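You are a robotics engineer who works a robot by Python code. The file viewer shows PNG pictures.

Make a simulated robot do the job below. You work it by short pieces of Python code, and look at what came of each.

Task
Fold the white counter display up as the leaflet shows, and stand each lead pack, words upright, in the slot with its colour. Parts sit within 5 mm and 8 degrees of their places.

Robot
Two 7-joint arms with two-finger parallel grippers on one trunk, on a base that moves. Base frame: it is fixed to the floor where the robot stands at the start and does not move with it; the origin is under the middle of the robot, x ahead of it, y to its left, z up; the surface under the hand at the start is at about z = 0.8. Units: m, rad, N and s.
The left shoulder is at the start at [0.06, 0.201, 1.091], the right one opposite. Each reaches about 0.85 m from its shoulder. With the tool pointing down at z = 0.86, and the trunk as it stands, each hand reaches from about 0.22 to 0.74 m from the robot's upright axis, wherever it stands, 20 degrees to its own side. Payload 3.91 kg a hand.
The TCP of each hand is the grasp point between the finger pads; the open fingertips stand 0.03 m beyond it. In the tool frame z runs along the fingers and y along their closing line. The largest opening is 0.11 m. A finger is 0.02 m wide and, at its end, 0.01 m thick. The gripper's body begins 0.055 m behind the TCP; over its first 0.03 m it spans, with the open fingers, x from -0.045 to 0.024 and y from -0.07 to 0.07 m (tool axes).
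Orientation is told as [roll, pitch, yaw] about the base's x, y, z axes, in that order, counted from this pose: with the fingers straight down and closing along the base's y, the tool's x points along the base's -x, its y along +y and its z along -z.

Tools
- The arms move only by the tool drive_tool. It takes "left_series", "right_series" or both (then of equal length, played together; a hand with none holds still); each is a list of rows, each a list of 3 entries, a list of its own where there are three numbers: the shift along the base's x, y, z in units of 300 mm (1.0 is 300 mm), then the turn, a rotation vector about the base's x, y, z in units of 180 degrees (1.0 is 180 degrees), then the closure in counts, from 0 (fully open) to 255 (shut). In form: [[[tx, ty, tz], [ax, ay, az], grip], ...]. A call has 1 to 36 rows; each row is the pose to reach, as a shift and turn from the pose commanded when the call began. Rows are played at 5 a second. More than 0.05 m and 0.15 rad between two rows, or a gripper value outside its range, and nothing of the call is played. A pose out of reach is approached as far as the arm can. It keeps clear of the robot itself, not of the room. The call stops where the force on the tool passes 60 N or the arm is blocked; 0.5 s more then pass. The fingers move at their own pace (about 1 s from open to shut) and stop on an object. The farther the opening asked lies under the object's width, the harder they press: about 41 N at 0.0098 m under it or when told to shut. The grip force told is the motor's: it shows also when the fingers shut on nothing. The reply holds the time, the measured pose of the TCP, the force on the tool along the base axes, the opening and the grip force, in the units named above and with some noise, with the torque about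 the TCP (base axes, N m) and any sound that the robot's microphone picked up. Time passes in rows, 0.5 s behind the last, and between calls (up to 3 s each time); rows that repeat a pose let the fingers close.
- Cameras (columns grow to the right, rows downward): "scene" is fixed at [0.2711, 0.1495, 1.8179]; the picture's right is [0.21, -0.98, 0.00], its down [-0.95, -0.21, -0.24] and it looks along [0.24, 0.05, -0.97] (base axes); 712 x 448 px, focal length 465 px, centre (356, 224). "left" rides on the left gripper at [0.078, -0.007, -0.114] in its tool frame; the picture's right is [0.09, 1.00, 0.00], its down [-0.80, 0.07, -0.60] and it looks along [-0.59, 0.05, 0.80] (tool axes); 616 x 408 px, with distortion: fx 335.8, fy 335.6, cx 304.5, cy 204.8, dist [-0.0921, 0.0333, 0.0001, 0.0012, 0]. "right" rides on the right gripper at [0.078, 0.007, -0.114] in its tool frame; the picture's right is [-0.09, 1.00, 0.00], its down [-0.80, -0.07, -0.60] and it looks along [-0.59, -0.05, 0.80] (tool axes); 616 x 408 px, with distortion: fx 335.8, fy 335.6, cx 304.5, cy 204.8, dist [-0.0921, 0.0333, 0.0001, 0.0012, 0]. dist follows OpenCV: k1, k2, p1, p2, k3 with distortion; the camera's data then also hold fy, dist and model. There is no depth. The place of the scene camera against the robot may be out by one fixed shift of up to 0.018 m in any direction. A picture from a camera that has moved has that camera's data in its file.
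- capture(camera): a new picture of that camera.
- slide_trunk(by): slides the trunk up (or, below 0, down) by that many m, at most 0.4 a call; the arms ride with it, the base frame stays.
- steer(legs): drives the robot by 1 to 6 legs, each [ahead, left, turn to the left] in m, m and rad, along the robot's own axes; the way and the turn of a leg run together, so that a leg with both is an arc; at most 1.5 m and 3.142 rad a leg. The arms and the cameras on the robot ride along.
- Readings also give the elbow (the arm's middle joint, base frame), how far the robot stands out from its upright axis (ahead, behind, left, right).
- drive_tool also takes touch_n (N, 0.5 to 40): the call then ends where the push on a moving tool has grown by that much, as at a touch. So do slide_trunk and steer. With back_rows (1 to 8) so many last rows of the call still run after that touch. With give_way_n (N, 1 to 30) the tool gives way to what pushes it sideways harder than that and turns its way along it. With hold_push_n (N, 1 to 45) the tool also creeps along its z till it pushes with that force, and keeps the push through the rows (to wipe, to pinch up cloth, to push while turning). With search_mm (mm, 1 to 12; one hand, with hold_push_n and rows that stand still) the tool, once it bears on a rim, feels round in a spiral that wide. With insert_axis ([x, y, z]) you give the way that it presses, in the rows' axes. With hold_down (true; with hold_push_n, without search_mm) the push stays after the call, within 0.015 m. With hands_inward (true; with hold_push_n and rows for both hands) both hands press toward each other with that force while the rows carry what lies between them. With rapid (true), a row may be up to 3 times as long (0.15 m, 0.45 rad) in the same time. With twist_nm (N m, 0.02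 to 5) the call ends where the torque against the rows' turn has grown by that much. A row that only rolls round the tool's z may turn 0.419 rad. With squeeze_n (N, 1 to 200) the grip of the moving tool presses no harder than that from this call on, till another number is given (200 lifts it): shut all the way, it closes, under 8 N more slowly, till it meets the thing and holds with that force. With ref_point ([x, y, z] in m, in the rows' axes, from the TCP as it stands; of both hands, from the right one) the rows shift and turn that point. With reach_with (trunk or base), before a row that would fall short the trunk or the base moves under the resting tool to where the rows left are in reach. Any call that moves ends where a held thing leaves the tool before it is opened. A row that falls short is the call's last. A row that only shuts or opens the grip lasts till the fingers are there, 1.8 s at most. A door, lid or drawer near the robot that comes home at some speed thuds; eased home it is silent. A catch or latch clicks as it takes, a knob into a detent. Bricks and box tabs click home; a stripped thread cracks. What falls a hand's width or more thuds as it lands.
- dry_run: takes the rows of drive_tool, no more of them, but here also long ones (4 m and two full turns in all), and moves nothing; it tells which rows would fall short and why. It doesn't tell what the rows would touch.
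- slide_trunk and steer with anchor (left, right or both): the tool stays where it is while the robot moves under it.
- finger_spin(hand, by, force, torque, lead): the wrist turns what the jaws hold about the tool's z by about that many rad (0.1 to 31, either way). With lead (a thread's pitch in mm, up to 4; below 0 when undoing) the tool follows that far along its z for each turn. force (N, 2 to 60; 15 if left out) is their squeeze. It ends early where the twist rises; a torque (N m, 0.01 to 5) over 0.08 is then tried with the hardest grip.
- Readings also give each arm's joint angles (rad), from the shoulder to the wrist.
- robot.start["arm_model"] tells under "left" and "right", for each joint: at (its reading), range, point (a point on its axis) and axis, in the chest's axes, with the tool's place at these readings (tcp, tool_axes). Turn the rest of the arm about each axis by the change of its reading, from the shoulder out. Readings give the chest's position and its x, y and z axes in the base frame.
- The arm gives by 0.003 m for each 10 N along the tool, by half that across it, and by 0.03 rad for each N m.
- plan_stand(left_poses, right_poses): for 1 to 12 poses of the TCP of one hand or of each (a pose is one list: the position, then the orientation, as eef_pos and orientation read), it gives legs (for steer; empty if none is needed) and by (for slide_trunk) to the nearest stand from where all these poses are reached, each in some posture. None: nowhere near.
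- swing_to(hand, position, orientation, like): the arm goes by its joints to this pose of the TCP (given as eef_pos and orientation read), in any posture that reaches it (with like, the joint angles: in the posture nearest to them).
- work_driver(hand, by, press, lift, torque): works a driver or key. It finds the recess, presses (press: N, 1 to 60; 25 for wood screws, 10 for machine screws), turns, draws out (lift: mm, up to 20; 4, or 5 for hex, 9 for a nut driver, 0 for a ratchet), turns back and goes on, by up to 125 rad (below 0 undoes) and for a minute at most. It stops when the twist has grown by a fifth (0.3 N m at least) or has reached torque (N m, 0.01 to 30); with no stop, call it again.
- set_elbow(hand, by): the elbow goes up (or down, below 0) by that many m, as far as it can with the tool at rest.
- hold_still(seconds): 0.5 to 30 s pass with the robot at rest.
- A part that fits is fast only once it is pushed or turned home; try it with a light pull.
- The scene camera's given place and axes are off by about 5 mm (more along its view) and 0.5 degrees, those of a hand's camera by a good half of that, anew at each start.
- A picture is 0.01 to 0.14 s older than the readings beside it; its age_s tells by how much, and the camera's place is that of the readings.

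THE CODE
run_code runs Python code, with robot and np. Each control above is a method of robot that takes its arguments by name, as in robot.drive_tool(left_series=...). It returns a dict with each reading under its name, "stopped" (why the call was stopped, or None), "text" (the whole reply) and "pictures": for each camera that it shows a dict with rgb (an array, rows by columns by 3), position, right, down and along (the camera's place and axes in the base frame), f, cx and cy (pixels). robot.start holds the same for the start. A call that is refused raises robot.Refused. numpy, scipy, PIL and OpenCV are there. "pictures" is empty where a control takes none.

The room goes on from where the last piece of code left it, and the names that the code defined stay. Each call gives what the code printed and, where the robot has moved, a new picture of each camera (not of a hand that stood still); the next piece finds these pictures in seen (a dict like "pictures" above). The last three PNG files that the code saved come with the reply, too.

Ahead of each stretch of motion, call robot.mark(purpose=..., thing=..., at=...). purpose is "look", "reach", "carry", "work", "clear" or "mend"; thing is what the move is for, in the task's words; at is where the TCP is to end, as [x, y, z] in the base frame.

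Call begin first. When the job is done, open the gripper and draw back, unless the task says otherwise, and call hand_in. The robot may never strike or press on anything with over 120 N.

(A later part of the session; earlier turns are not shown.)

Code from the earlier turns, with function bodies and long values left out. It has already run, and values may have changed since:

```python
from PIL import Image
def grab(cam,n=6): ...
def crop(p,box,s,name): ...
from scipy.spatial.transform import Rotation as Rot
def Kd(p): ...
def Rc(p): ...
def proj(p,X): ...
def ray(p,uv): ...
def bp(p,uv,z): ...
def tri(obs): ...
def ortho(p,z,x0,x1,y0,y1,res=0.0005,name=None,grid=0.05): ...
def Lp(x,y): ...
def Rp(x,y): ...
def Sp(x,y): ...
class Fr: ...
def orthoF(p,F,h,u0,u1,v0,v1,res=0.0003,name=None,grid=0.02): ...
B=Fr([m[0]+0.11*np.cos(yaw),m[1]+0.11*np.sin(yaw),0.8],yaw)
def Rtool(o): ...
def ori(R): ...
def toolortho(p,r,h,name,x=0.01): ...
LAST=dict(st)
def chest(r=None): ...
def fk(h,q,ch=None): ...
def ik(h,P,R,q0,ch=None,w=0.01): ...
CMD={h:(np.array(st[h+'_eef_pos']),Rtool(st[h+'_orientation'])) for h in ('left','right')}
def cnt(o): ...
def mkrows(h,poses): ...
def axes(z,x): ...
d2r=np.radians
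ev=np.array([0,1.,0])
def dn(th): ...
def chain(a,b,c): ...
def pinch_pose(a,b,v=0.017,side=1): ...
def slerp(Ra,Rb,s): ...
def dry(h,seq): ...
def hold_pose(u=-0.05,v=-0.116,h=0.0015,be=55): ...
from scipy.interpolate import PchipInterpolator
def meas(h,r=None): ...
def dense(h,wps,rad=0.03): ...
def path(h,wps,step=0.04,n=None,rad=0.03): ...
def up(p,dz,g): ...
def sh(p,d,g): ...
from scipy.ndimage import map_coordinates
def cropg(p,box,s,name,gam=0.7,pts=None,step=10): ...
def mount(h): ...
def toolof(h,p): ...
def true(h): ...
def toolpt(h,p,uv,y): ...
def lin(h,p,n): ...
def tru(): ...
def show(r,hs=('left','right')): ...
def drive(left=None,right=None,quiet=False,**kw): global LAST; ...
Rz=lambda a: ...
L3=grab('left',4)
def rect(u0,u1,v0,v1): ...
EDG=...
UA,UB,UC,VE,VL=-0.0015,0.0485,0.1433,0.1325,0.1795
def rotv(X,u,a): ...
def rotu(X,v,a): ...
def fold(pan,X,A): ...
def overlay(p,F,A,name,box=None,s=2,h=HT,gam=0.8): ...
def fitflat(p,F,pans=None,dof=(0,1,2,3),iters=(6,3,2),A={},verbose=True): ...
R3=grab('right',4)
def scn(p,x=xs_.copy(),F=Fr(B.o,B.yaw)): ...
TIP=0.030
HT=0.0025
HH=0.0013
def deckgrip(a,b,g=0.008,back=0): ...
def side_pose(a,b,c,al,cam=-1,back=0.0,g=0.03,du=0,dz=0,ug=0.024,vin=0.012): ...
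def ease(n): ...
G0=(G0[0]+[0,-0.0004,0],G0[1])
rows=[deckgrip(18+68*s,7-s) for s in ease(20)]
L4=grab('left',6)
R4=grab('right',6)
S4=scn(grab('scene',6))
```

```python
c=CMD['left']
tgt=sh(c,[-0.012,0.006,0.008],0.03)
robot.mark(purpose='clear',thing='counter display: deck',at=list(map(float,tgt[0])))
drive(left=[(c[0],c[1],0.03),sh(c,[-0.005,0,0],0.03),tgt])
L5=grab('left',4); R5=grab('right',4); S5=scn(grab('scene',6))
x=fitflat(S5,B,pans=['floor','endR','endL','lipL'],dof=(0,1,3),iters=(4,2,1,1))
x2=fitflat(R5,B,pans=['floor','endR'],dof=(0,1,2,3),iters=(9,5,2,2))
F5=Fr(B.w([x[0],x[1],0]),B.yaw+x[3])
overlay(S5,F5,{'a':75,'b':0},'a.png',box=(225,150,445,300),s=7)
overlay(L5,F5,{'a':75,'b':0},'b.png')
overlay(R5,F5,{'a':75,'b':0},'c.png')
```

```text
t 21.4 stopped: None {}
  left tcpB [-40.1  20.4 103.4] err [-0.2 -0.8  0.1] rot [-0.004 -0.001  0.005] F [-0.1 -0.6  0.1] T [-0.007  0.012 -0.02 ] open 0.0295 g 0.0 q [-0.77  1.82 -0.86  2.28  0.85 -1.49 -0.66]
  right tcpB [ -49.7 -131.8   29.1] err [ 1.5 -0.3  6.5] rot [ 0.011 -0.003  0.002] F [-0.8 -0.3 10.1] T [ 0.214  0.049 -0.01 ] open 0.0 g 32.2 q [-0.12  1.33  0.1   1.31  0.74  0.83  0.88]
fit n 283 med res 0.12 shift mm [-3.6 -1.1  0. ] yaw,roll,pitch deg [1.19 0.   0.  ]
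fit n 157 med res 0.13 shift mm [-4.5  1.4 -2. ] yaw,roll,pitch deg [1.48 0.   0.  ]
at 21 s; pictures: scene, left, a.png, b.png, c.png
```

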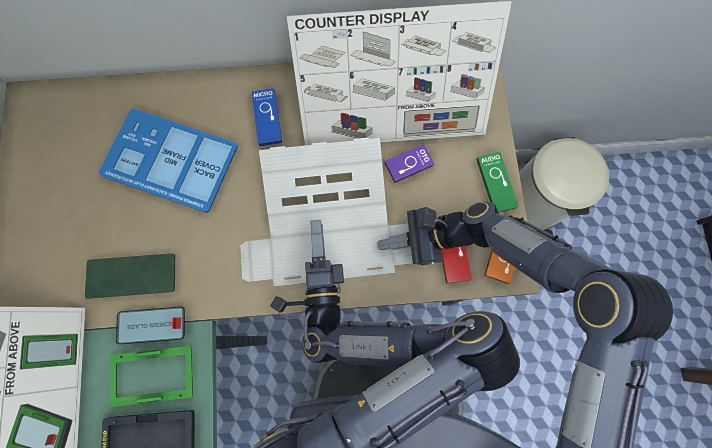

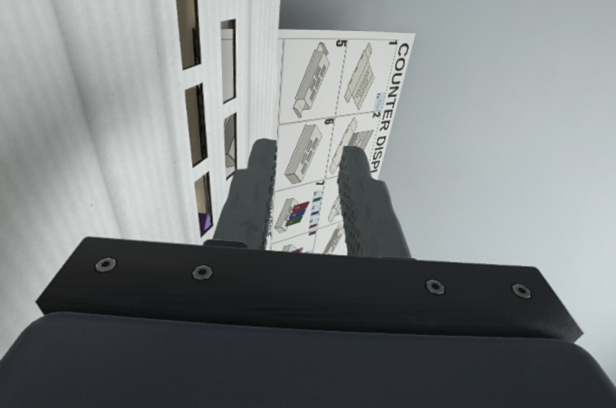

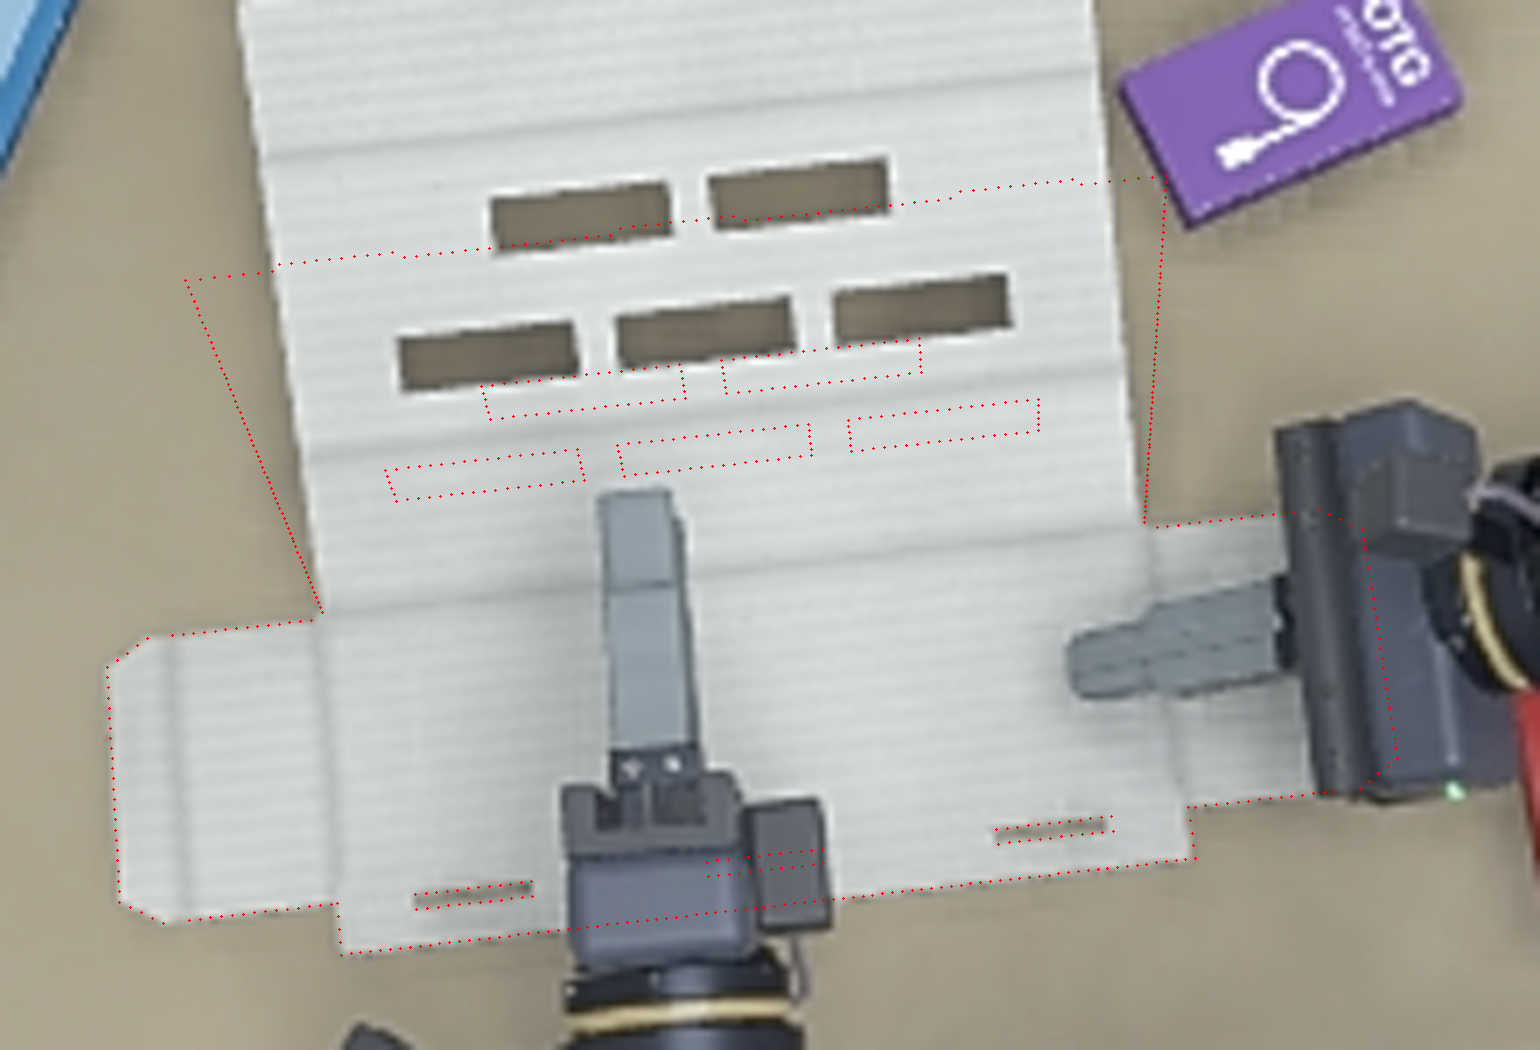

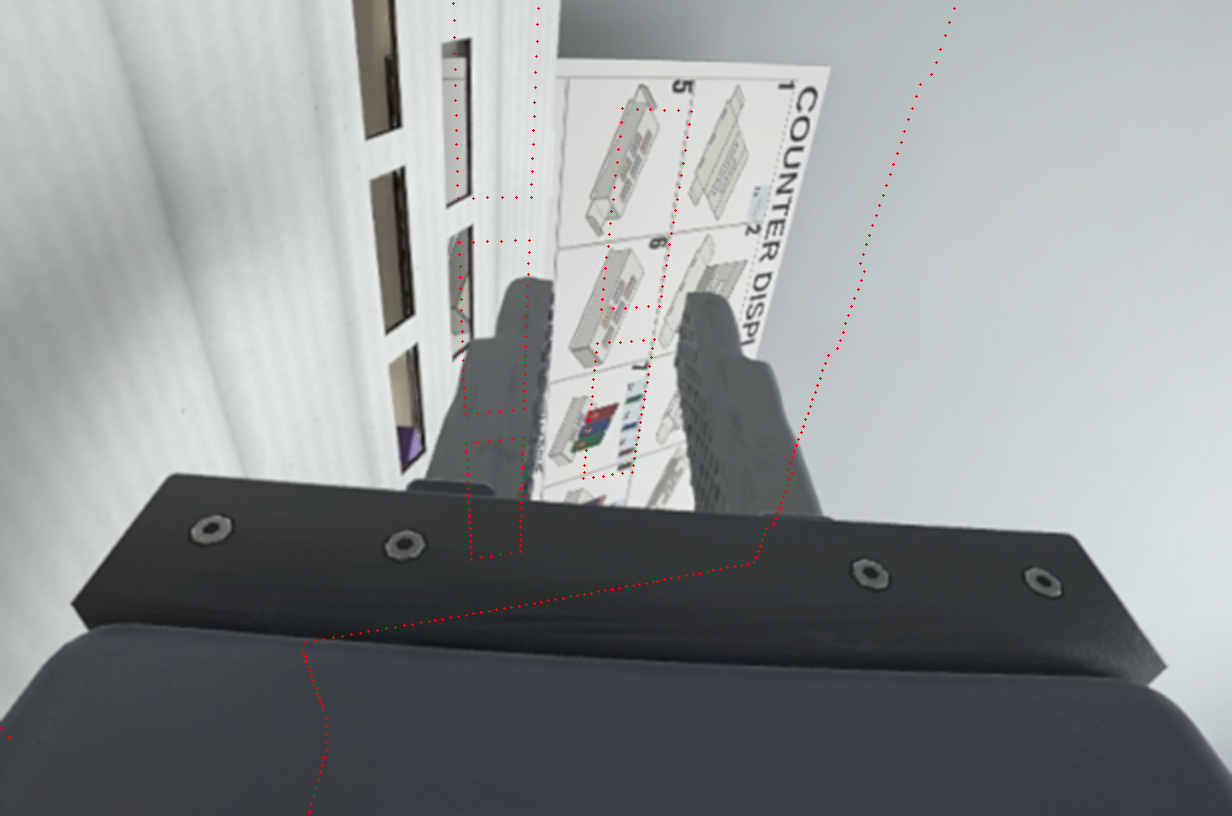

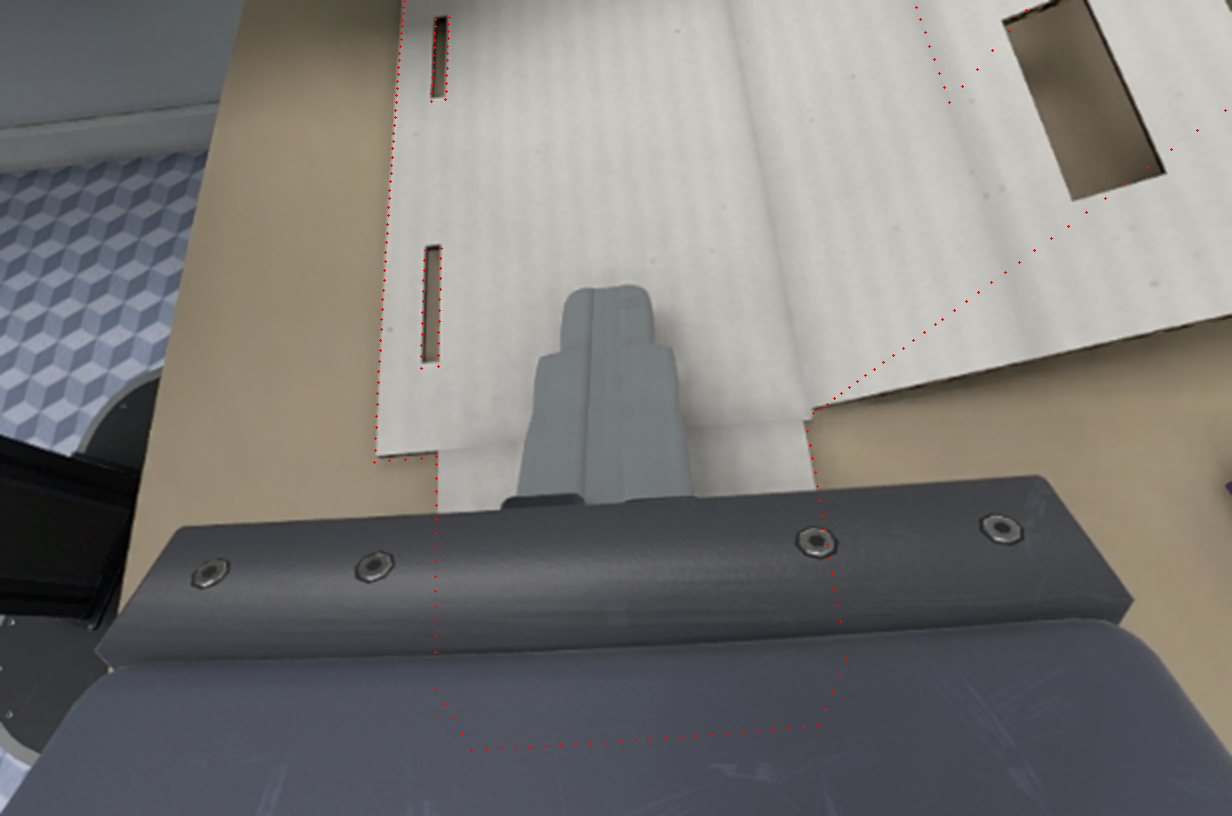

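```python
B0=Fr(B.o,B.yaw)
B=Fr(B0.w([-0.0036,-0.0007,0]),B0.yaw+d2r(1.17))
def samples(pans):
    S={}
    for pan,E in EDG.items():
        if pan not in pans: continue
        L_=[]
        for a,b in E:
            a=np.array(a)/1000;b=np.array(b)/1000; L=np.linalg.norm(b-a); t=(b-a)/L; nrm=np.array([-t[1],t[0]])
            for s in np.arange(0.002,L-0.0015,0.003): L_.append([a+t*s,nrm])
        S[pan]=np.array(L_)
    return S
def score(p,F,A,S,h=HT,w=0.0015):
    tot=0; img=p['rgb'][...,2].astype(float)
    for pan,s in S.items():
        v=[]
        for sg in (1,-1):
            q=proj(p,F.w(fold(pan,np.c_[s[:,0]+sg*w*s[:,1],np.full(len(s),h)],A)))
            v.append(map_coordinates(img,[q[:,1],q[:,0]],order=1,cval=np.nan))
        tot+=np.nansum(v[0]-v[1])
    return tot
SS=samples(['back','deck','front'])
res=sorted([(sum(score(p,B,dict(a=a,b=b,c=c),SS) for p in (S5,L5,R5)),a,b,c) for a in range(19,31) for b in range(-8,6) for c in (-3,0,3)],reverse=True)[:5]; print(res)
A5=dict(zip('abc',res[0][1:]))
overlay(L5,B,A5,'a.png')
Image.fromarray(L5['rgb']).crop((270,25,420,250)).rotate(90,expand=True).resize((225*7,150*7),Image.LANCZOS).save('b.png')
print(fold('front',np.array([[UC+0.024,0.131,HH]]),A5))
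```

```text
[(np.float64(78827.62705922453), 26, -2, 3), (np.float64(78368.9437854619), 25, 0, 0), (np.float64(78367.6009504108), 26, -2, 0), (np.float64(78016.5011801132), 26, -2, -3), (np.float64(77518.86001753002), 25, 0, -3)]
[[0.1514 0.131  0.0727]]
at 21 s; pictures: a.png, b.png
```

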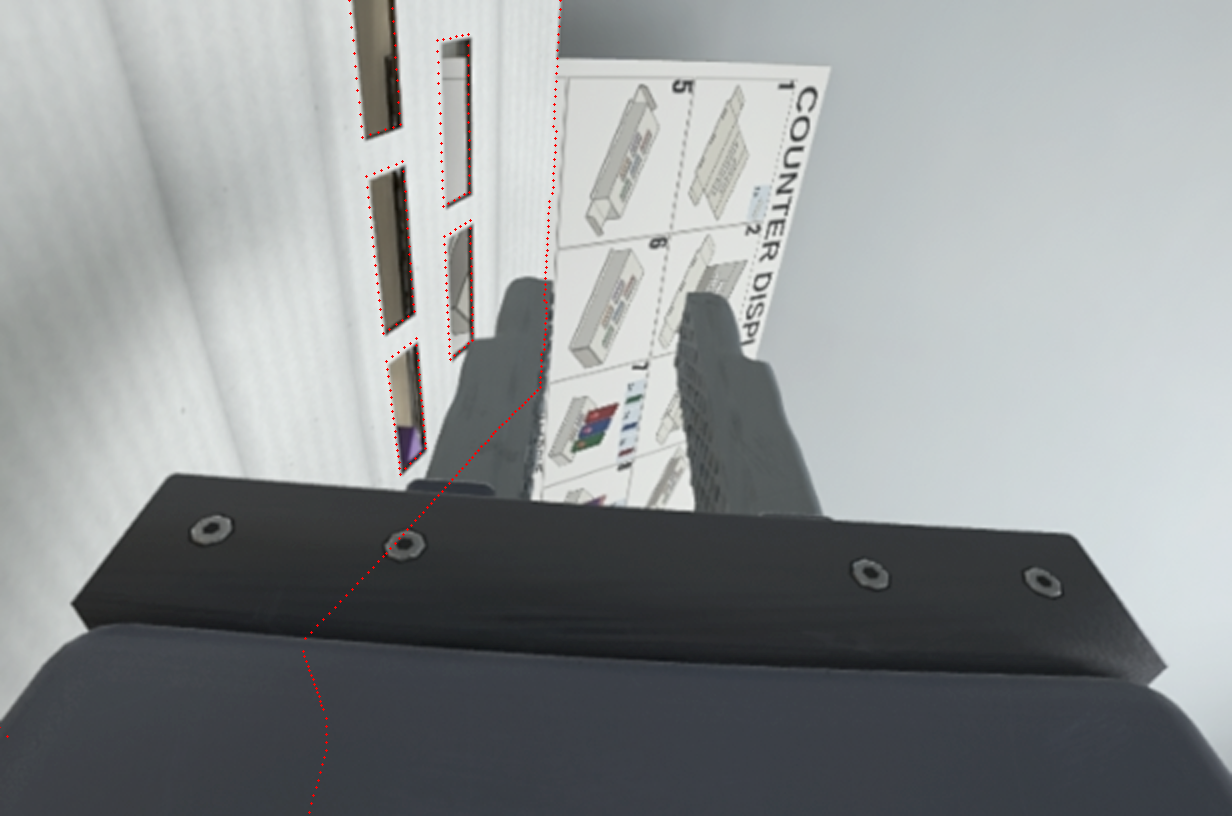

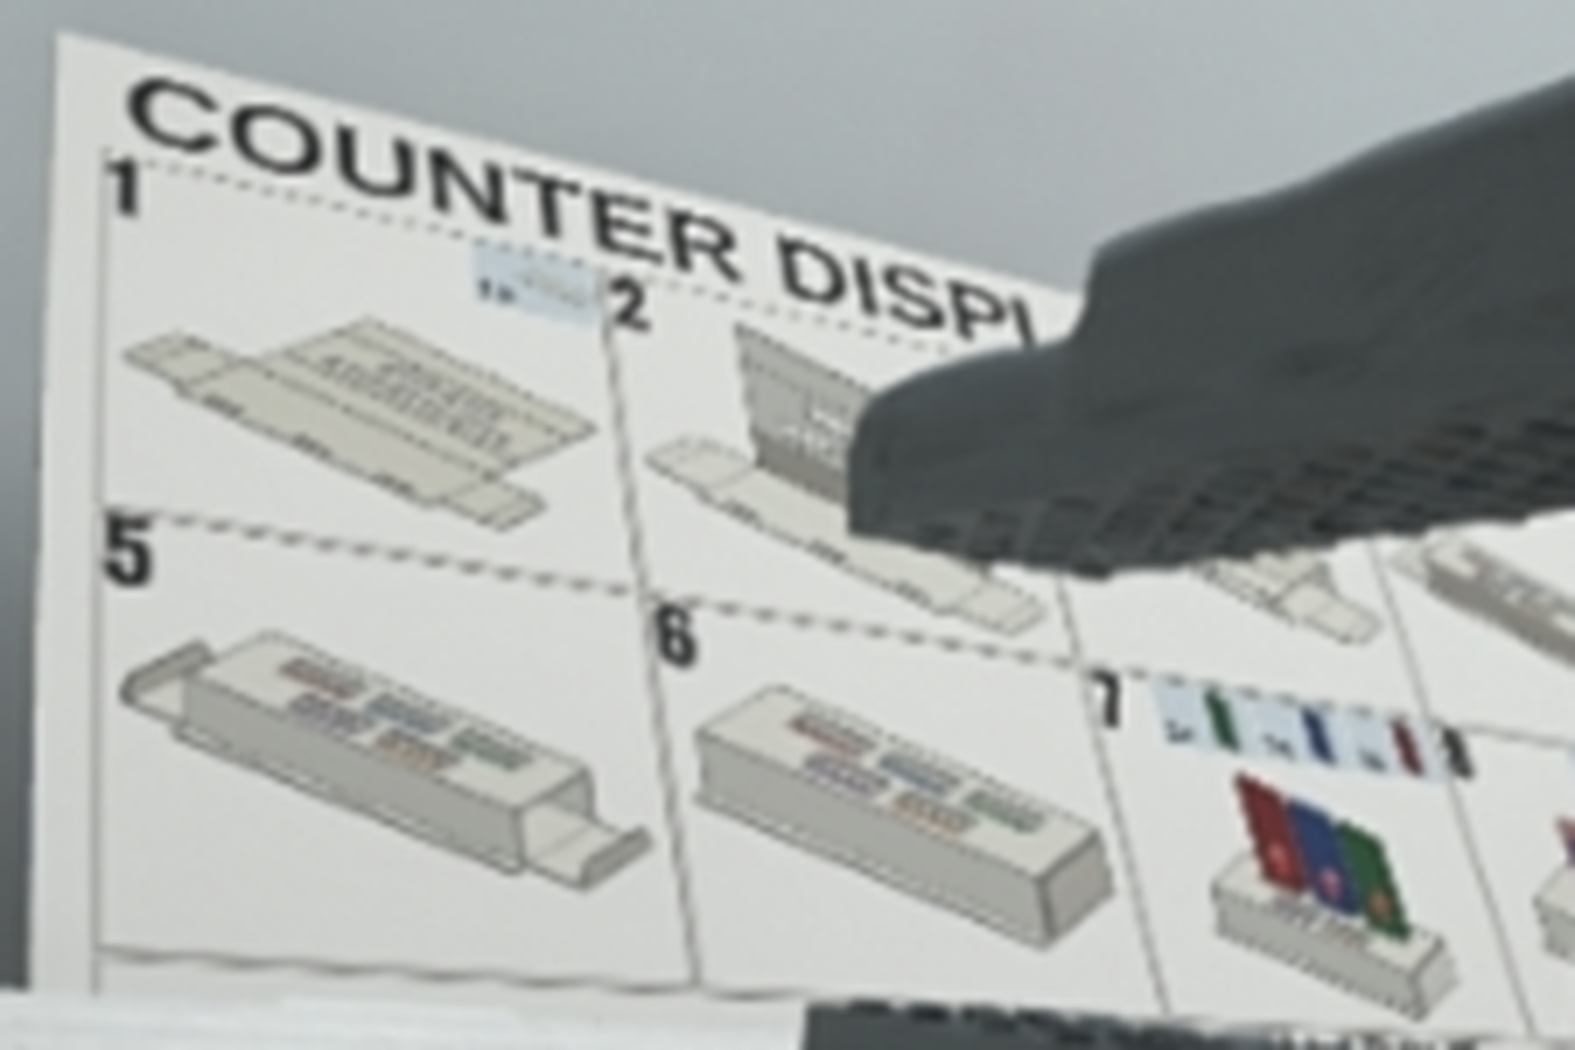

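```python
def boxpts(x0,x1,y0,y1,z0,z1,d=0.005):
    g=[np.linspace(a,b,max(2,int(abs(b-a)/d)+1)) for a,b in ((x0,x1),(y0,y1),(z0,z1))]
    X=np.stack(np.meshgrid(*g,indexing='ij'),-1); m=np.ones(X.shape[:3],bool); m[1:-1,1:-1,1:-1]=False
    return X[m]
def cyl(r,z0,z1):
    return np.array([[r*np.cos(a),r*np.sin(a),z] for a in np.arange(0,6.28,0.2) for z in np.linspace(z0,z1,8)])
_sp=np.random.RandomState(0).randn(300,3); _sp/=np.linalg.norm(_sp,axis=1)[:,None]
def gparts(g):
    f=np.vstack([boxpts(-.0105,.0105,s*g/2,s*(g/2+.01),-.003,.03,0.003) for s in (1,-1)]+[boxpts(-.0115,.0115,s*g/2,s*(g/2+.015),-.045,-.002,0.004) for s in (1,-1)])
    body=np.vstack([boxpts(-.025,.025,-.068,.068,-.11,-.055),boxpts(-.047,-.025,-.06,.06,-.105,-.055)]+[boxpts(-.013,.013,s*g/2,s*(g/2+.019),-.055,-.043) for s in (1,-1)])
    return {'fing':f,'body':body,'cam':boxpts(.03,.102,-.022,.022,-.142,-.105),'wrist':np.vstack([cyl(.04,-.11,-.2),_sp*.058+[0,0,-.205]])}
def obox(c,yaw,hu,hv,h): return (Fr(B0.w([c[0],c[1],h/2]),B0.yaw+d2r(yaw)),np.array([hu,hv,h/2]))
OBS={'tray':obox((0.208,0.358),-19,0.085,0.145,0.02),'mat':obox((-0.07,0.44),0,0.045,0.105,0.012),
'blue':obox((0.28,0.125),4,0.068,0.028,0.016),'purple':obox((0.133,-0.195),-70,0.05,0.028,0.016),'red':obox((-0.075,-0.267),2,0.068,0.028,0.016),'green':obox((0.07,-0.388),8,0.068,0.028,0.016),'orange':obox((-0.1,-0.372),-23,0.05,0.028,0.016)}
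def sdbox(X,hs):
    q=np.abs(X)-hs; return np.linalg.norm(np.maximum(q,0),axis=1)+np.minimum(q.max(1),0)
def leafd(W):
    X=B0.l(W)-[0.2815,-0.172,0.125]; a=np.arctan2(0.25,0.163)
    Y=np.c_[X[:,0]*np.cos(a)+X[:,2]*np.sin(a),X[:,1],-X[:,0]*np.sin(a)+X[:,2]*np.cos(a)+0.01]
    return sdbox(Y,np.array([0.15,0.216,0.011]))
PAN={'floor':(-.11,UA,-.133,.133),'back':(UA,UB,-.131,.131),'deck':(UB,UC,-.131,.131),'front':(UC,.1945,-.131,.131),'endL':(-.094,-.0035,VE,VL),'lipL':(-.094,-.0035,VL,.2),'endR':(-.094,-.0035,-VL,-VE),'lipR':(-.094,-.0035,-.2,-VL)}
def pand(W,pan,A,F):
    u0,u1,v0,v1=PAN[pan]; c=np.array([(u0+u1)/2,(v0+v1)/2,HH]); Y=fold(pan,np.vstack([c,c+np.eye(3)]),A)
    return sdbox((F.l(W)-Y[0])@(Y[1:]-Y[0]).T,np.array([(u1-u0)/2,(v1-v0)/2,0.0013]))
def clear(poses,As=None,lim=0.025,skip=()):
    best={}
    for i,(p,R,g) in enumerate(poses):
        A=As[i] if isinstance(As,list) else As
        for k,X in gparts(g).items():
            W=p+X@R.T; D={'table':W[:,2]-0.8,'leaflet':leafd(W),'wall':0.385-B0.l(W)[:,0]}
            for n,(F,hs) in OBS.items(): D[n]=sdbox(F.l(W),hs)
            if A is not None:
                for pan in PAN: D[pan]=pand(W,pan,A,B)
            for n,d in D.items():
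                if n in skip: continue
                m=d.min()
                if m<lim and m<best.get((k,n),(9,))[0]: best[(k,n)]=(m,i)
    print('clear:',{k[0]+'/'+k[1]:(round(float(v[0])*1000,1),v[1]) for k,v in best.items()})
def scoop(a,b,c,ga,al,w,gap=0.0,out=0.0,cmd=None,d=(0,0,0)):
    ga=d2r(ga); R=axes([0,-np.cos(ga),-np.sin(ga)],[-1,0,0])
    E=np.array([UC+0.024,0.131+out,-gap])
    gp=E+R[:,2]*0.012-R[:,1]*w/2
    R=Rot.from_rotvec(-R[:,1]*d2r(al)).as_matrix()@R
    t=gp-R[:,2]*0.019; A=dict(a=a,b=b,c=c)
    return (B.w(fold('front',t[None],A)[0]+d),B.R@Rot.from_euler('y',-d2r(a+b+c)).as_matrix()@R,w if cmd is None else cmd)
print(B.R.T@scoop(90,90,90,0,22,0.0025)[1],B.l(scoop(90,90,90,0,22,0.0025)[0]))
pre=scoop(26,-2,0,28,0,0.04,gap=0.004,out=0.045); ins=scoop(26,-2,0,28,0,0.04,gap=0.005)
mid=(B.w([0.06,0.16,0.125]),slerp(CMD['left'][1],pre[1],0.65),0.04)
app=path('left',[mid,pre,ins],rad=0.025)
clear(app,dict(a=26,b=-2,c=0))
KEY=np.array([[26,-2,0,28,0,0.04],[42,4,1,18,0,0.028],[58,12,3,6,0,0.012],[70,22,7,0,0,0.0025],[86,42,20,0,4,0.0025],[90,62,42,0,14,0.0025],[90,75,65,0,22,0.0025],[90,82,90,0,22,0.0025]])
sq=[scoop(*k) for k in KEY]+[scoop(90,90,90,0,22,0.0025)]
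clear(sq,[dict(zip('abc',k[:3])) for k in KEY]+[dict(a=90,b=90,c=90)])
print(len(app),dry('left',app+sq)['text'])
q=np.array(LAST['left_joint angles'])
for i,s in enumerate(app+sq):
    q,e=ik('left',s[0],s[1],q)
    if i%3==0 or i>=len(app): print(i,q.round(2),round(e,3))
```

```text
[[ 0.     -1.     -0.    ]
 [-0.3746 -0.     -0.9272]
 [ 0.9272  0.     -0.3746]] [-0.0964  0.1366  0.0344]
clear: {'fing/deck': (14.3, 21), 'fing/front': (4.6, 21)}
clear: {'fing/deck': (5.2, 7), 'fing/front': (-0.1, 4), 'body/table': (6.8, 6), 'body/lipL': (6.7, 6), 'body/endL': (22.8, 6), 'fing/floor': (10.8, 8), 'fing/table': (13.4, 8), 'fing/endL': (17.5, 8)}
22 every row is in reach
0 [-0.74  1.79 -0.88  2.29  0.77 -1.5  -0.63] 0.0
3 [-0.58  1.53 -1.04  2.35  0.26 -1.45 -0.4 ] 0.0
6 [-0.43  1.23 -1.19  2.28 -0.35 -1.29 -0.14] 0.0
9 [-0.26  1.01 -1.23  2.08 -0.92 -1.16  0.29] 0.0
12 [-0.04  0.96 -1.21  1.78 -1.36 -1.27  0.85] 0.0
15 [ 0.19  1.05 -1.08  1.4  -1.53 -1.47  1.34] 0.0
18 [ 0.46  1.21 -0.9   0.92 -1.58 -1.67  1.83] 0.0
21 [ 0.44  1.23 -0.8   0.89 -1.59 -1.64  1.94] 0.0
22 [ 0.43  1.22 -0.79  0.91 -1.61 -1.64  1.94] 0.0
23 [ 0.48  1.11 -0.69  1.1  -1.58 -1.77  1.45] 0.0
24 [ 0.55  1.07 -0.58  1.17 -1.69 -1.96  0.94] 0.0
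25 [ 0.6   0.99 -0.49  1.3  -1.89 -1.99  0.37] 0.0
26 [ 0.76  0.94 -0.33  1.53 -2.16 -1.9  -0.7 ] 0.0
27 [ 0.85  1.   -0.18  1.47 -2.42 -1.78 -1.51] 0.0
28 [ 0.87  0.94 -0.11  1.52 -2.53 -1.53 -2.07] 0.0
29 [ 1.    0.9   0.01  1.63 -2.48 -1.29 -2.61] 0.0
30 [ 1.04  0.92  0.05  1.64 -2.47 -1.24 -2.77] 0.0
at 21 s; pictures: scene
```

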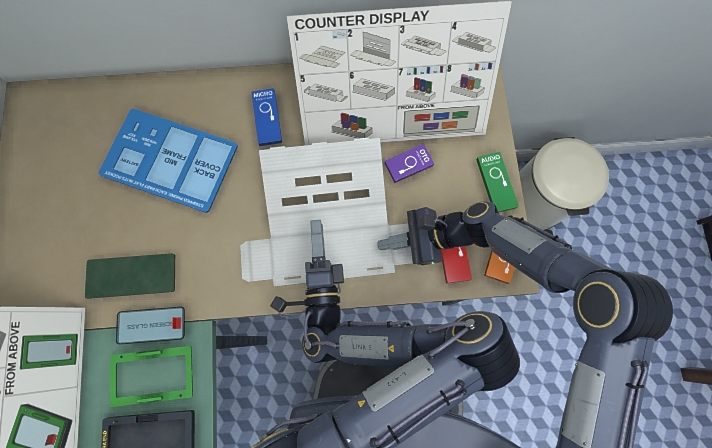

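```python
robot.mark(purpose='reach',thing='counter display: left edge of the front wall',at=list(map(float,ins[0])))
drive(left=app)
L6=grab('left',3); overlay(L6,B,dict(a=26,b=-2,c=0),'a.png')
KEY=np.array([[26,-2,0,28,0,0.04],[42,4,1,18,0,0.028],[58,12,3,7,0,0.014],[70,22,7,0,0,0.0025],[86,40,20,0,4,0.0025],[90,54,44,0,14,0.0025],[90,66,68,0,22,0.0025],[90,76,84,0,23,0.0025],[90,82,90,0,23,0.0025]])
tot=KEY[:,:3].sum(1); KF=PchipInterpolator(tot,KEY)
ks=KF(np.linspace(tot[0],tot[-1],36))
clear([scoop(*k) for k in ks],[dict(zip('abc',k[:3])) for k in ks])
print(dry('left',[scoop(*k) for k in ks[1:]]+[scoop(90,90,95,0,23,0.0025)])['text'])
```

```text
t 26.8 stopped: None {}
  left tcpB [142.7 126.8  83. ] err [-3.3 -1.  -1.9] rot [ 0.001 -0.     0.   ] F [-0.3  0.2 -0.6] T [ 0.06  -0.009  0.02 ] open 0.0396 g 0.1 q [ 0.38  1.26 -0.94  0.93 -1.48 -1.7   1.93]
  right tcpB [ -48.9 -130.4   28.3] err [ 1.4 -0.6  5.7] rot [ 0.01  -0.002  0.   ] F [ 0.6  0.1 10.4] T [0.19 0.   0.01] open 0.0 g 31.4 q [-0.12  1.32  0.11  1.31  0.74  0.83  0.89]
clear: {'fing/deck': (4.8, 35), 'fing/front': (-0.1, 21), 'body/table': (17.4, 32), 'body/lipL': (15.8, 32), 'fing/floor': (22.7, 35)}
left hand would fall short: row 26, 27, 28, 29, 30, 31, 32, 33, 34, 35, 36 (row 26: joint 6, 7 at its end (1 is at the shoulder); short by 0.001 m and 1.326 rad; another posture of the arm reaches the last pose; with reach_with the robot looks for a place from which the rows are in reach)
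at 27 s; pictures: scene, left, a.png
```

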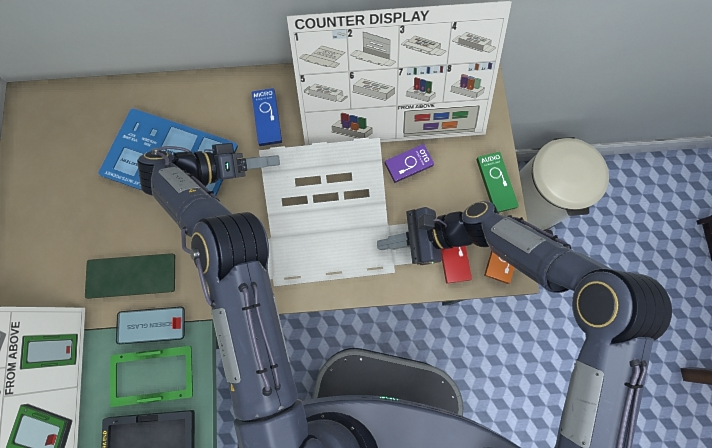

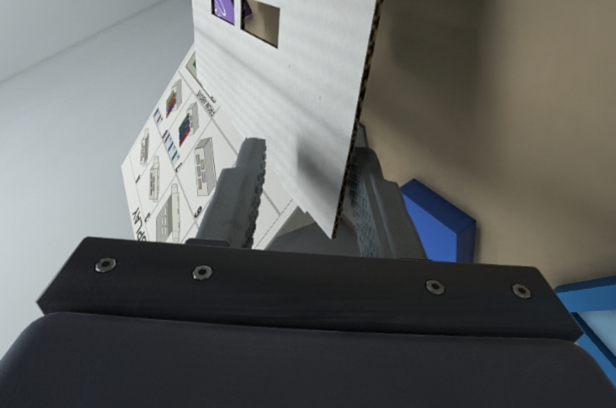

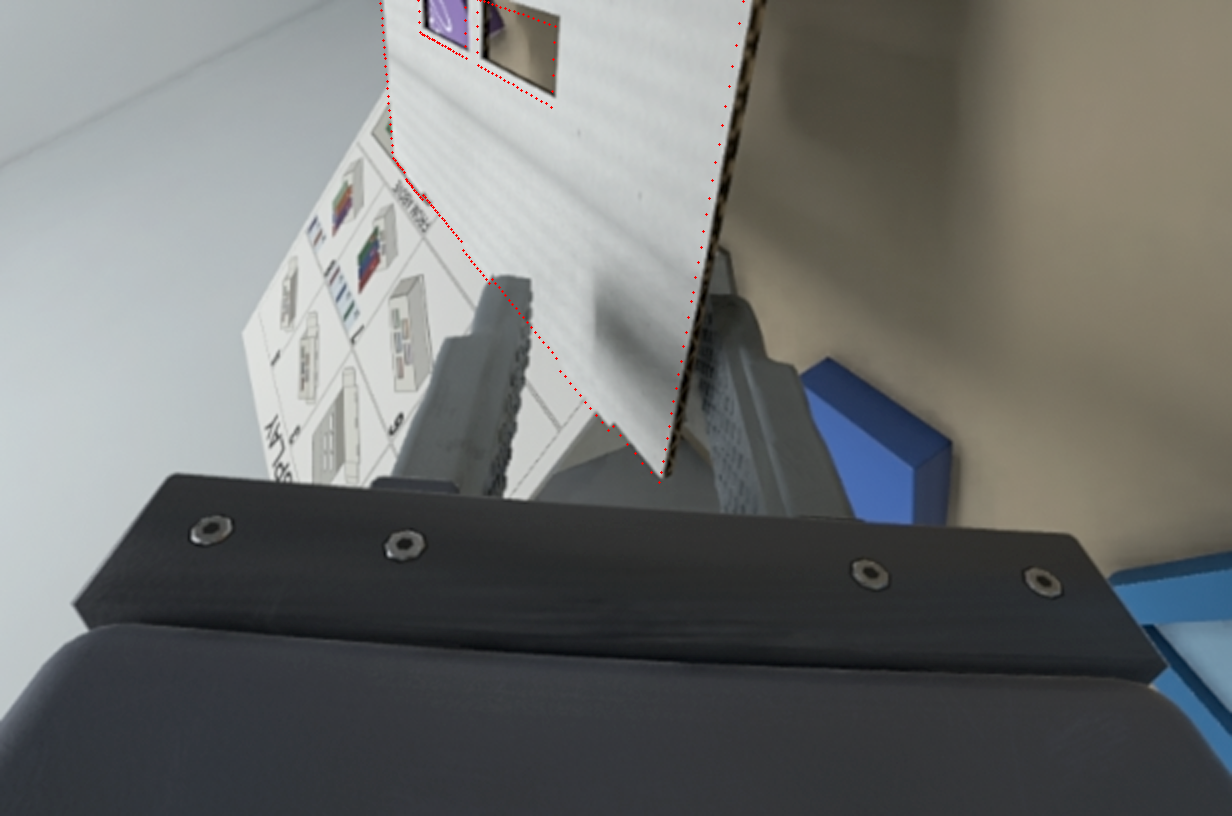

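```python
def mkrows(h,poses):
    p0,R0_=CMD[h]; out=[]; prev=np.zeros(3)
    for p,R,g in poses:
        v=Rot.from_matrix(R@R0_.T).as_rotvec(); n=np.linalg.norm(v)
        if n>1e-6:
            w=v*(1-2*np.pi/n)
            if np.linalg.norm(w-prev)<np.linalg.norm(v-prev): v=w
        prev=v; out.append([list(map(float,(p-p0)/0.3)),list(map(float,v/np.pi)),cnt(g)])
    return out
print(dry('left',[scoop(*k) for k in ks[1:]]+[scoop(90,90,95,0,23,0.0025)])['text'])
print(fitflat(L6,B,pans=['deck','front'],dof=(0,1,2),iters=(8,4,2),A=dict(a=26,b=-2,c=0)))
```

```text
every row is in reach
fit n 129 med res 0.28 shift mm [-2.   2.  -1.5] yaw,roll,pitch deg [0. 0. 0.]
[-0.002   0.002  -0.0015  0.      0.      0.    ]
at 27 s; pictures: scene
```

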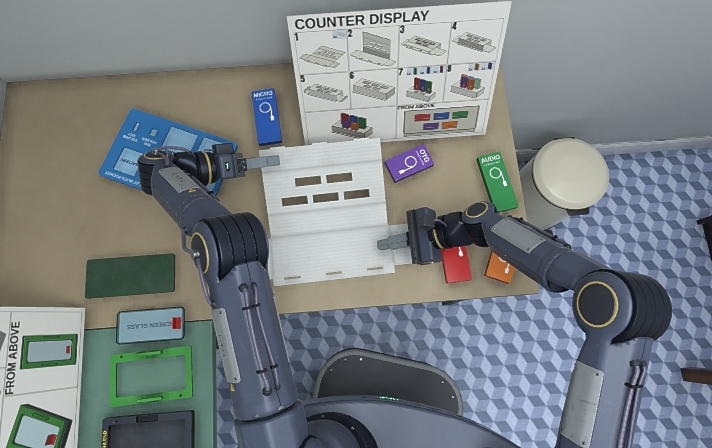

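```python
ks=KF(tot[0]+(tot[3]-tot[0])*ease(15))
rows=[scoop(*k,gap=0.004*max(0,1-(i+1)/2),cmd=(k[5] if k[5]>0.011 else 0.0)) for i,k in enumerate(ks)]
robot.mark(purpose='work',thing='counter display: fold the back wall up',at=list(map(float,rows[-1][0])))
drive(left=rows,right=lin('right',up(CMD['right'],-0.004,0),2),squeeze_n=16)
A=dict(a=70,b=22,c=7)
L6=grab('left',3); overlay(L6,B,A,'a.png'); R6=grab('right',3); overlay(R6,B,A,'b.png'); S6=scn(grab('scene',4)); overlay(S6,B,A,'c.png',box=(205,150,445,300),s=6)
```

```text
t 30.5 stopped: None {}
  left tcpB [  6.  138.6 168.8] err [-2.6  0.6  2. ] rot [-0.     0.001  0.011] F [-1.  -2.6  3.1] T [0.088 0.203 0.16 ] open 0.002 g 18.4 q [ 0.76  0.92 -0.2   1.34 -2.06 -1.83  0.43]
  right tcpB [ -47.7 -129.2   27.8] err [2.5 0.6 9.2] rot [ 0.02  -0.007 -0.   ] F [-0.  -0.1 20.4] T [ 0.414 -0.021 -0.01 ] open 0.0 g 31.5 q [-0.12  1.34  0.11  1.3   0.74  0.84  0.88]
at 31 s; pictures: scene, left, a.png, b.png, c.png
```

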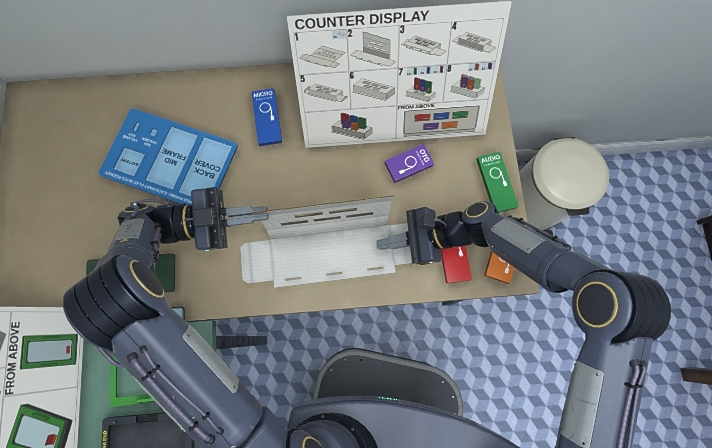

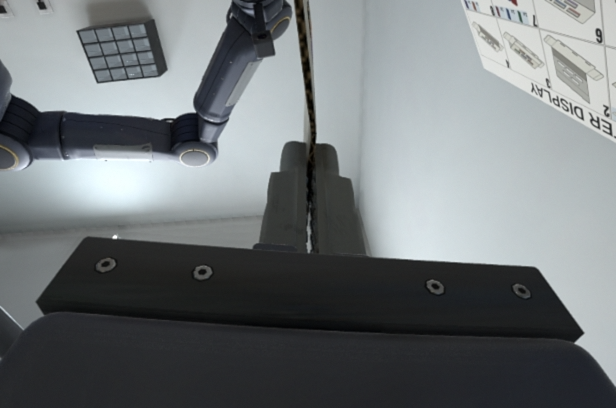

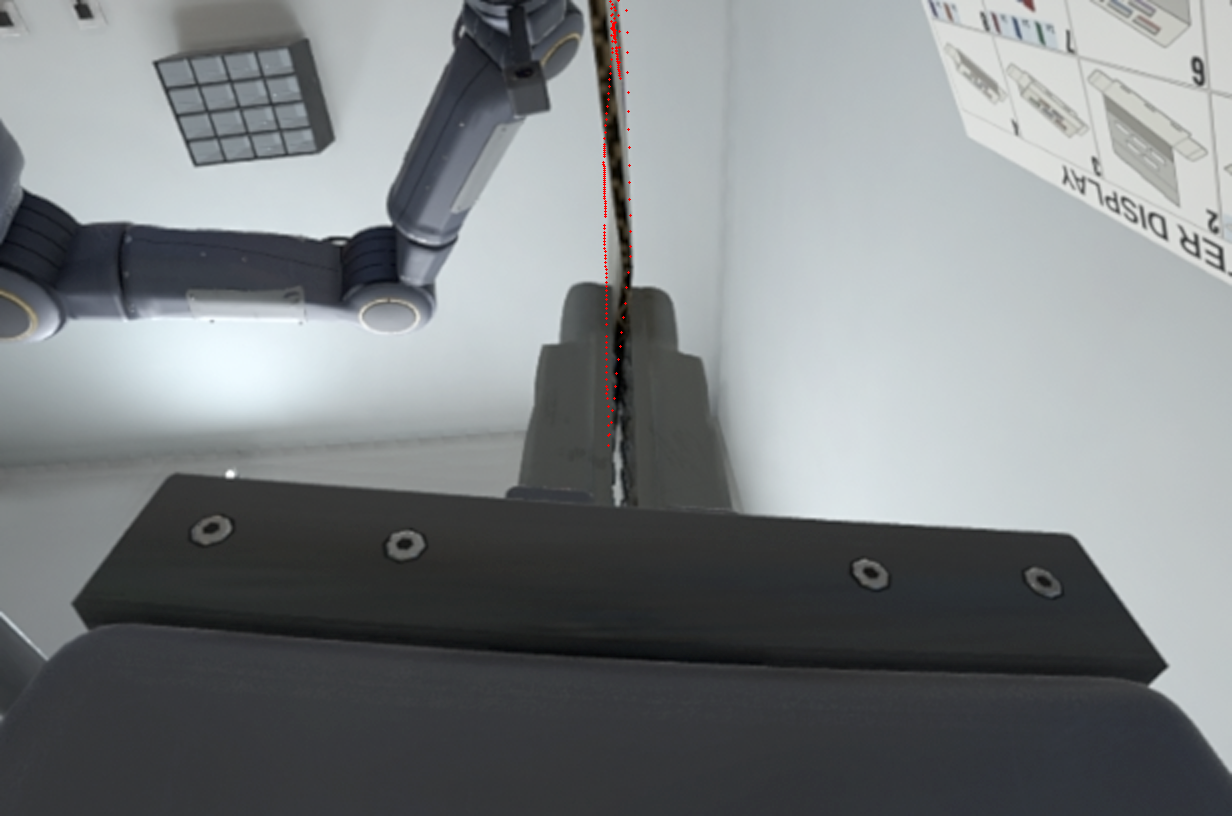

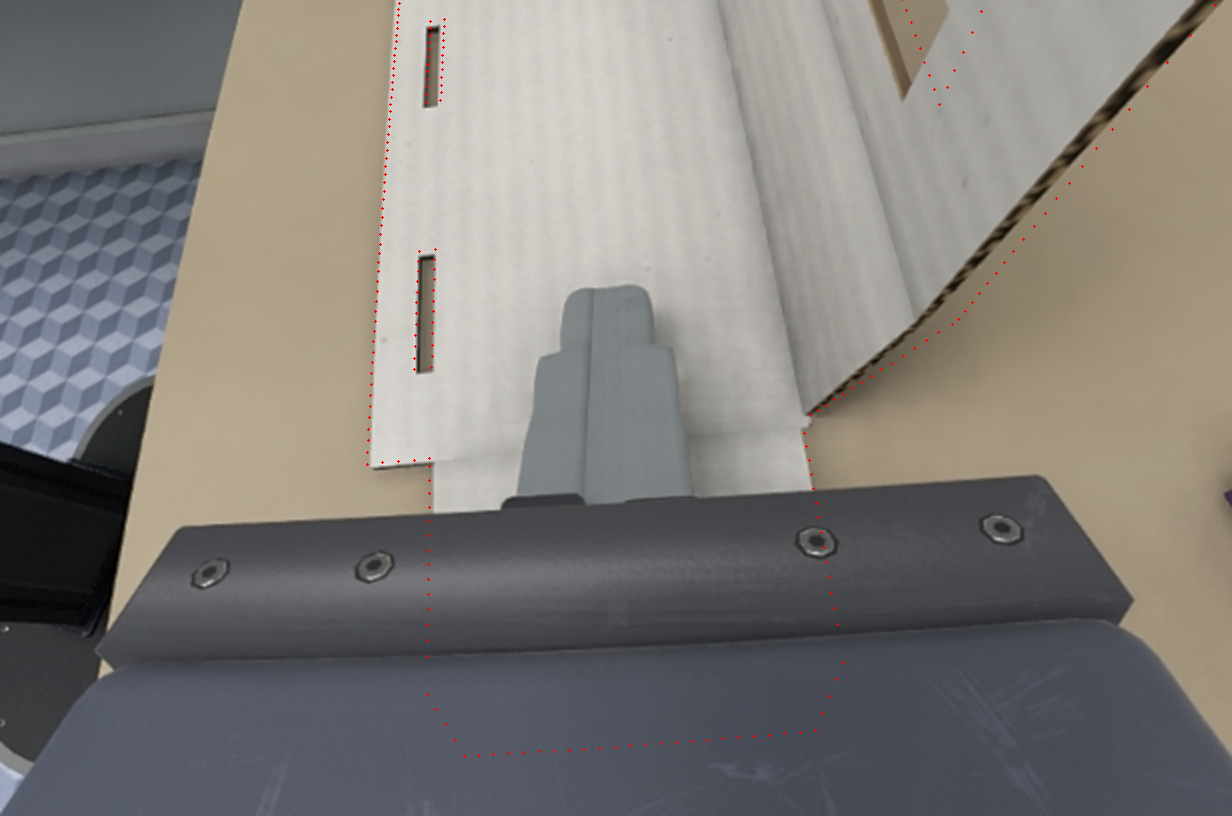

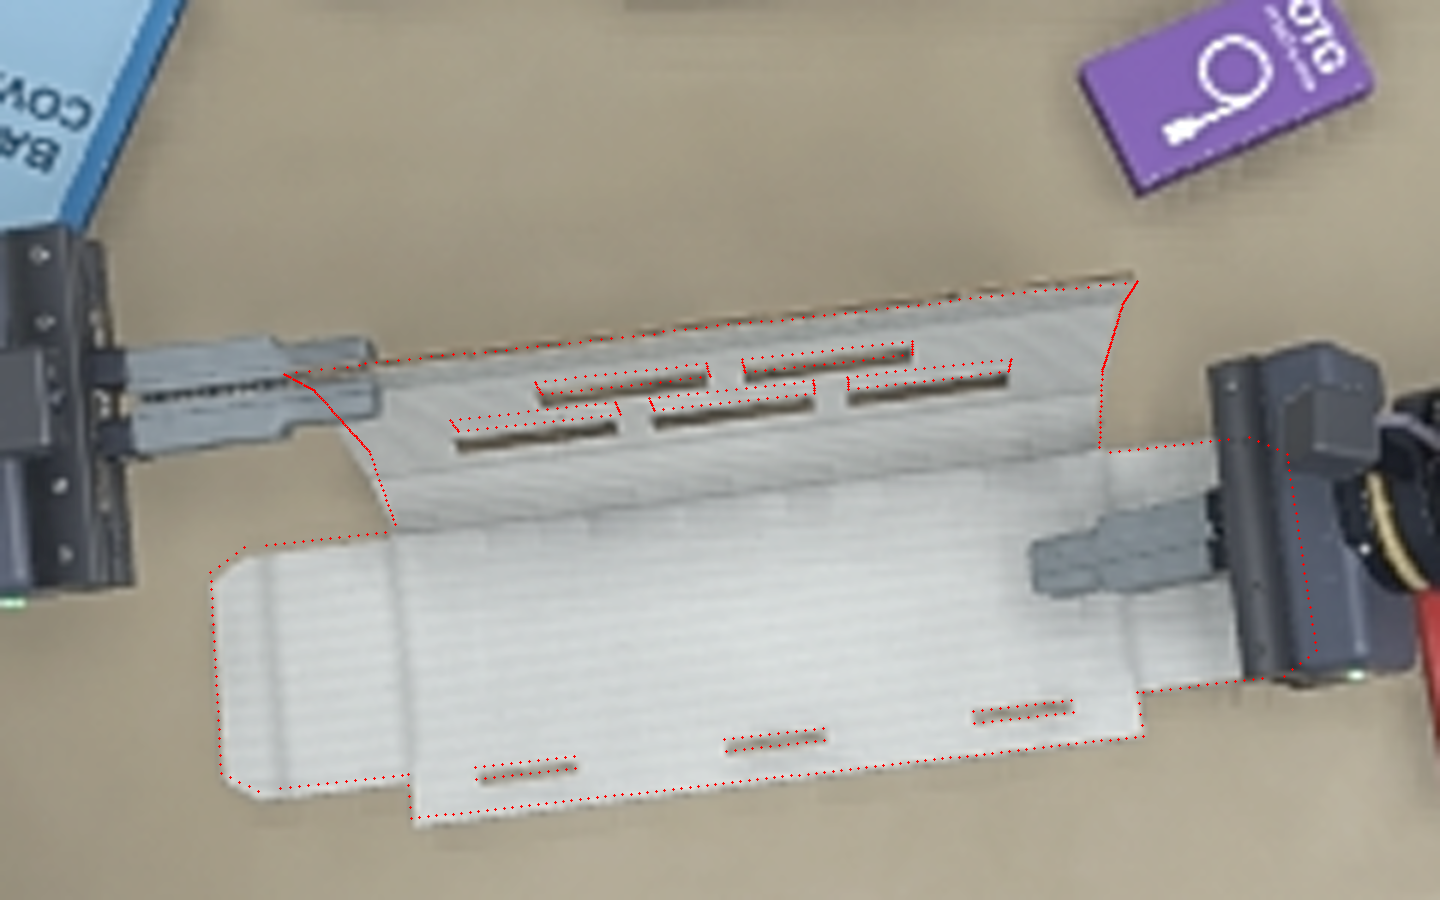

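```python
cropg(L6,(260,100,370,260),7,'a.png',gam=0.5)
t,R=toolof('left',L6)
for uv in ((314,136),(309.5,205),(309.5,210)):
    r_=ray(L6,uv)[0]@B.R; c_=B.l(L6['position']); X=c_+r_*(0.131-c_[1])/r_[1]; print(uv,X,R.T@(B.w(X)-t))
SS=samples(['back','deck'])
res=sorted([(sum(score(p,B,dict(a=a,b=b,c=99-a-b),SS) for p in (S6,R6)),a,b) for a in range(74,92) for b in range(-6,18)],reverse=True)[:5]; print(res)
fitflat(S6,B,pans=['floor','endR','endL','lipL'],dof=(0,1,3),iters=(3,2,1,1))
```

```text
(314, 136) [0.0112 0.131  0.1472] [0.0222 0.0018 0.0077]
(309.5, 205) [0.0075 0.131  0.1807] [-0.0115  0.0033  0.0076]
(309.5, 210) [0.0074 0.131  0.1835] [-0.0143  0.0036  0.0076]
[(np.float64(14629.296982953225), 80, 7), (np.float64(14378.452610735565), 79, 9), (np.float64(13480.39184687506), 80, 6), (np.float64(13479.690393863777), 81, 5), (np.float64(13100.647222461555), 78, 11)]
fit n 365 med res 0.11 shift mm [-1.2 -0.2  0. ] yaw,roll,pitch deg [0.71 0.   0.  ]
at 31 s; pictures: a.png
```

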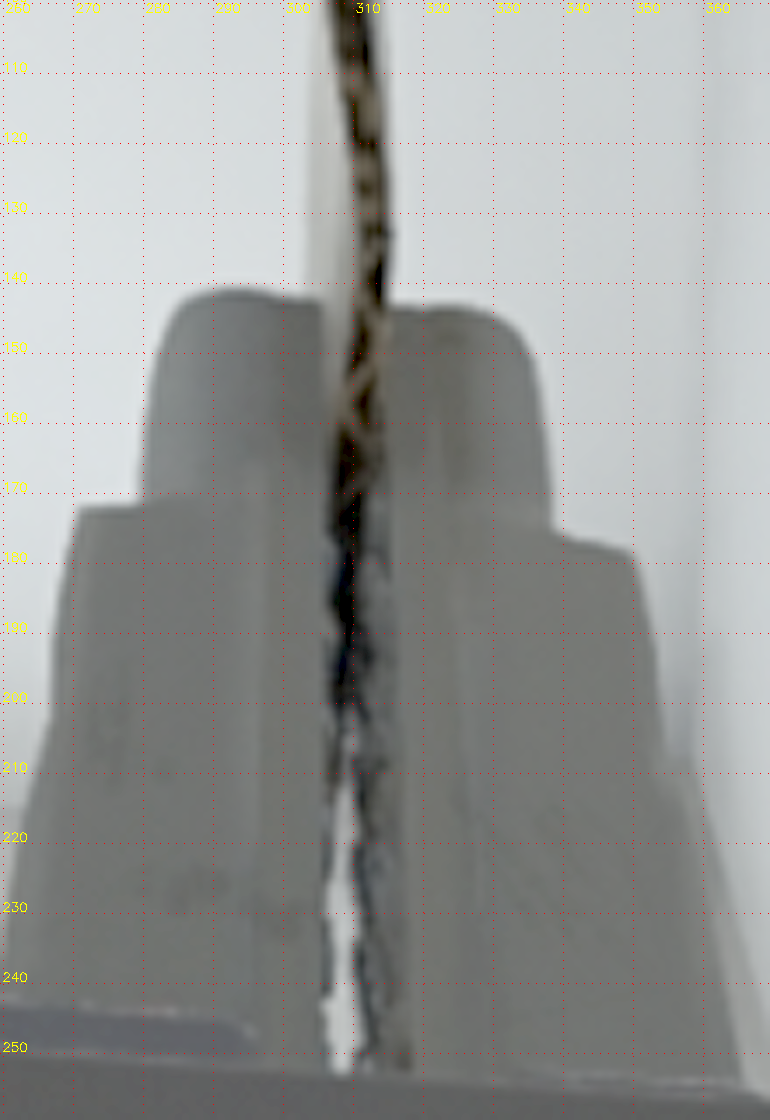

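```python
ks=KF(tot[3]+(tot[6]-tot[3])*ease(25))
rows=[scoop(*k,cmd=0.0) for k in ks]
robot.mark(purpose='work',thing='counter display: fold the deck over',at=list(map(float,rows[-1][0])))
drive(left=rows)
def look(A,h=HT,F=None):
    global LL,RR,SSc
    F=F or B
    LL=grab('left',3); overlay(LL,F,A,'a.png',h=h); RR=grab('right',3); overlay(RR,F,A,'b.png',h=h); SSc=scn(grab('scene',5)); overlay(SSc,F,A,'c.png',box=(205,170,455,320),s=6,h=h)
look(dict(a=90,b=66,c=68),h=0)
```

```text
t 35.8 stopped: None {}
  left tcpB [-101.7  137.1   79.5] err [-1.5  0.5  1.3] rot [-0.021  0.012  0.001] F [-1.7  6.6  0.7] T [-0.573  0.21  -0.04 ] open 0.0026 g 19.0 q [ 1.01  0.93  0.11  1.51 -2.66 -1.54 -1.83]
  right tcpB [ -48.9 -129.9   28.1] err [ 1.4 -0.1  9.5] rot [ 0.02  -0.007 -0.001] F [-0.2 -1.4 21.8] T [ 0.522  0.049 -0.01 ] open 0.0 g 31.8 q [-0.11  1.33  0.11  1.3   0.74  0.84  0.88]
at 36 s; pictures: scene, left, a.png, b.png, c.png
```

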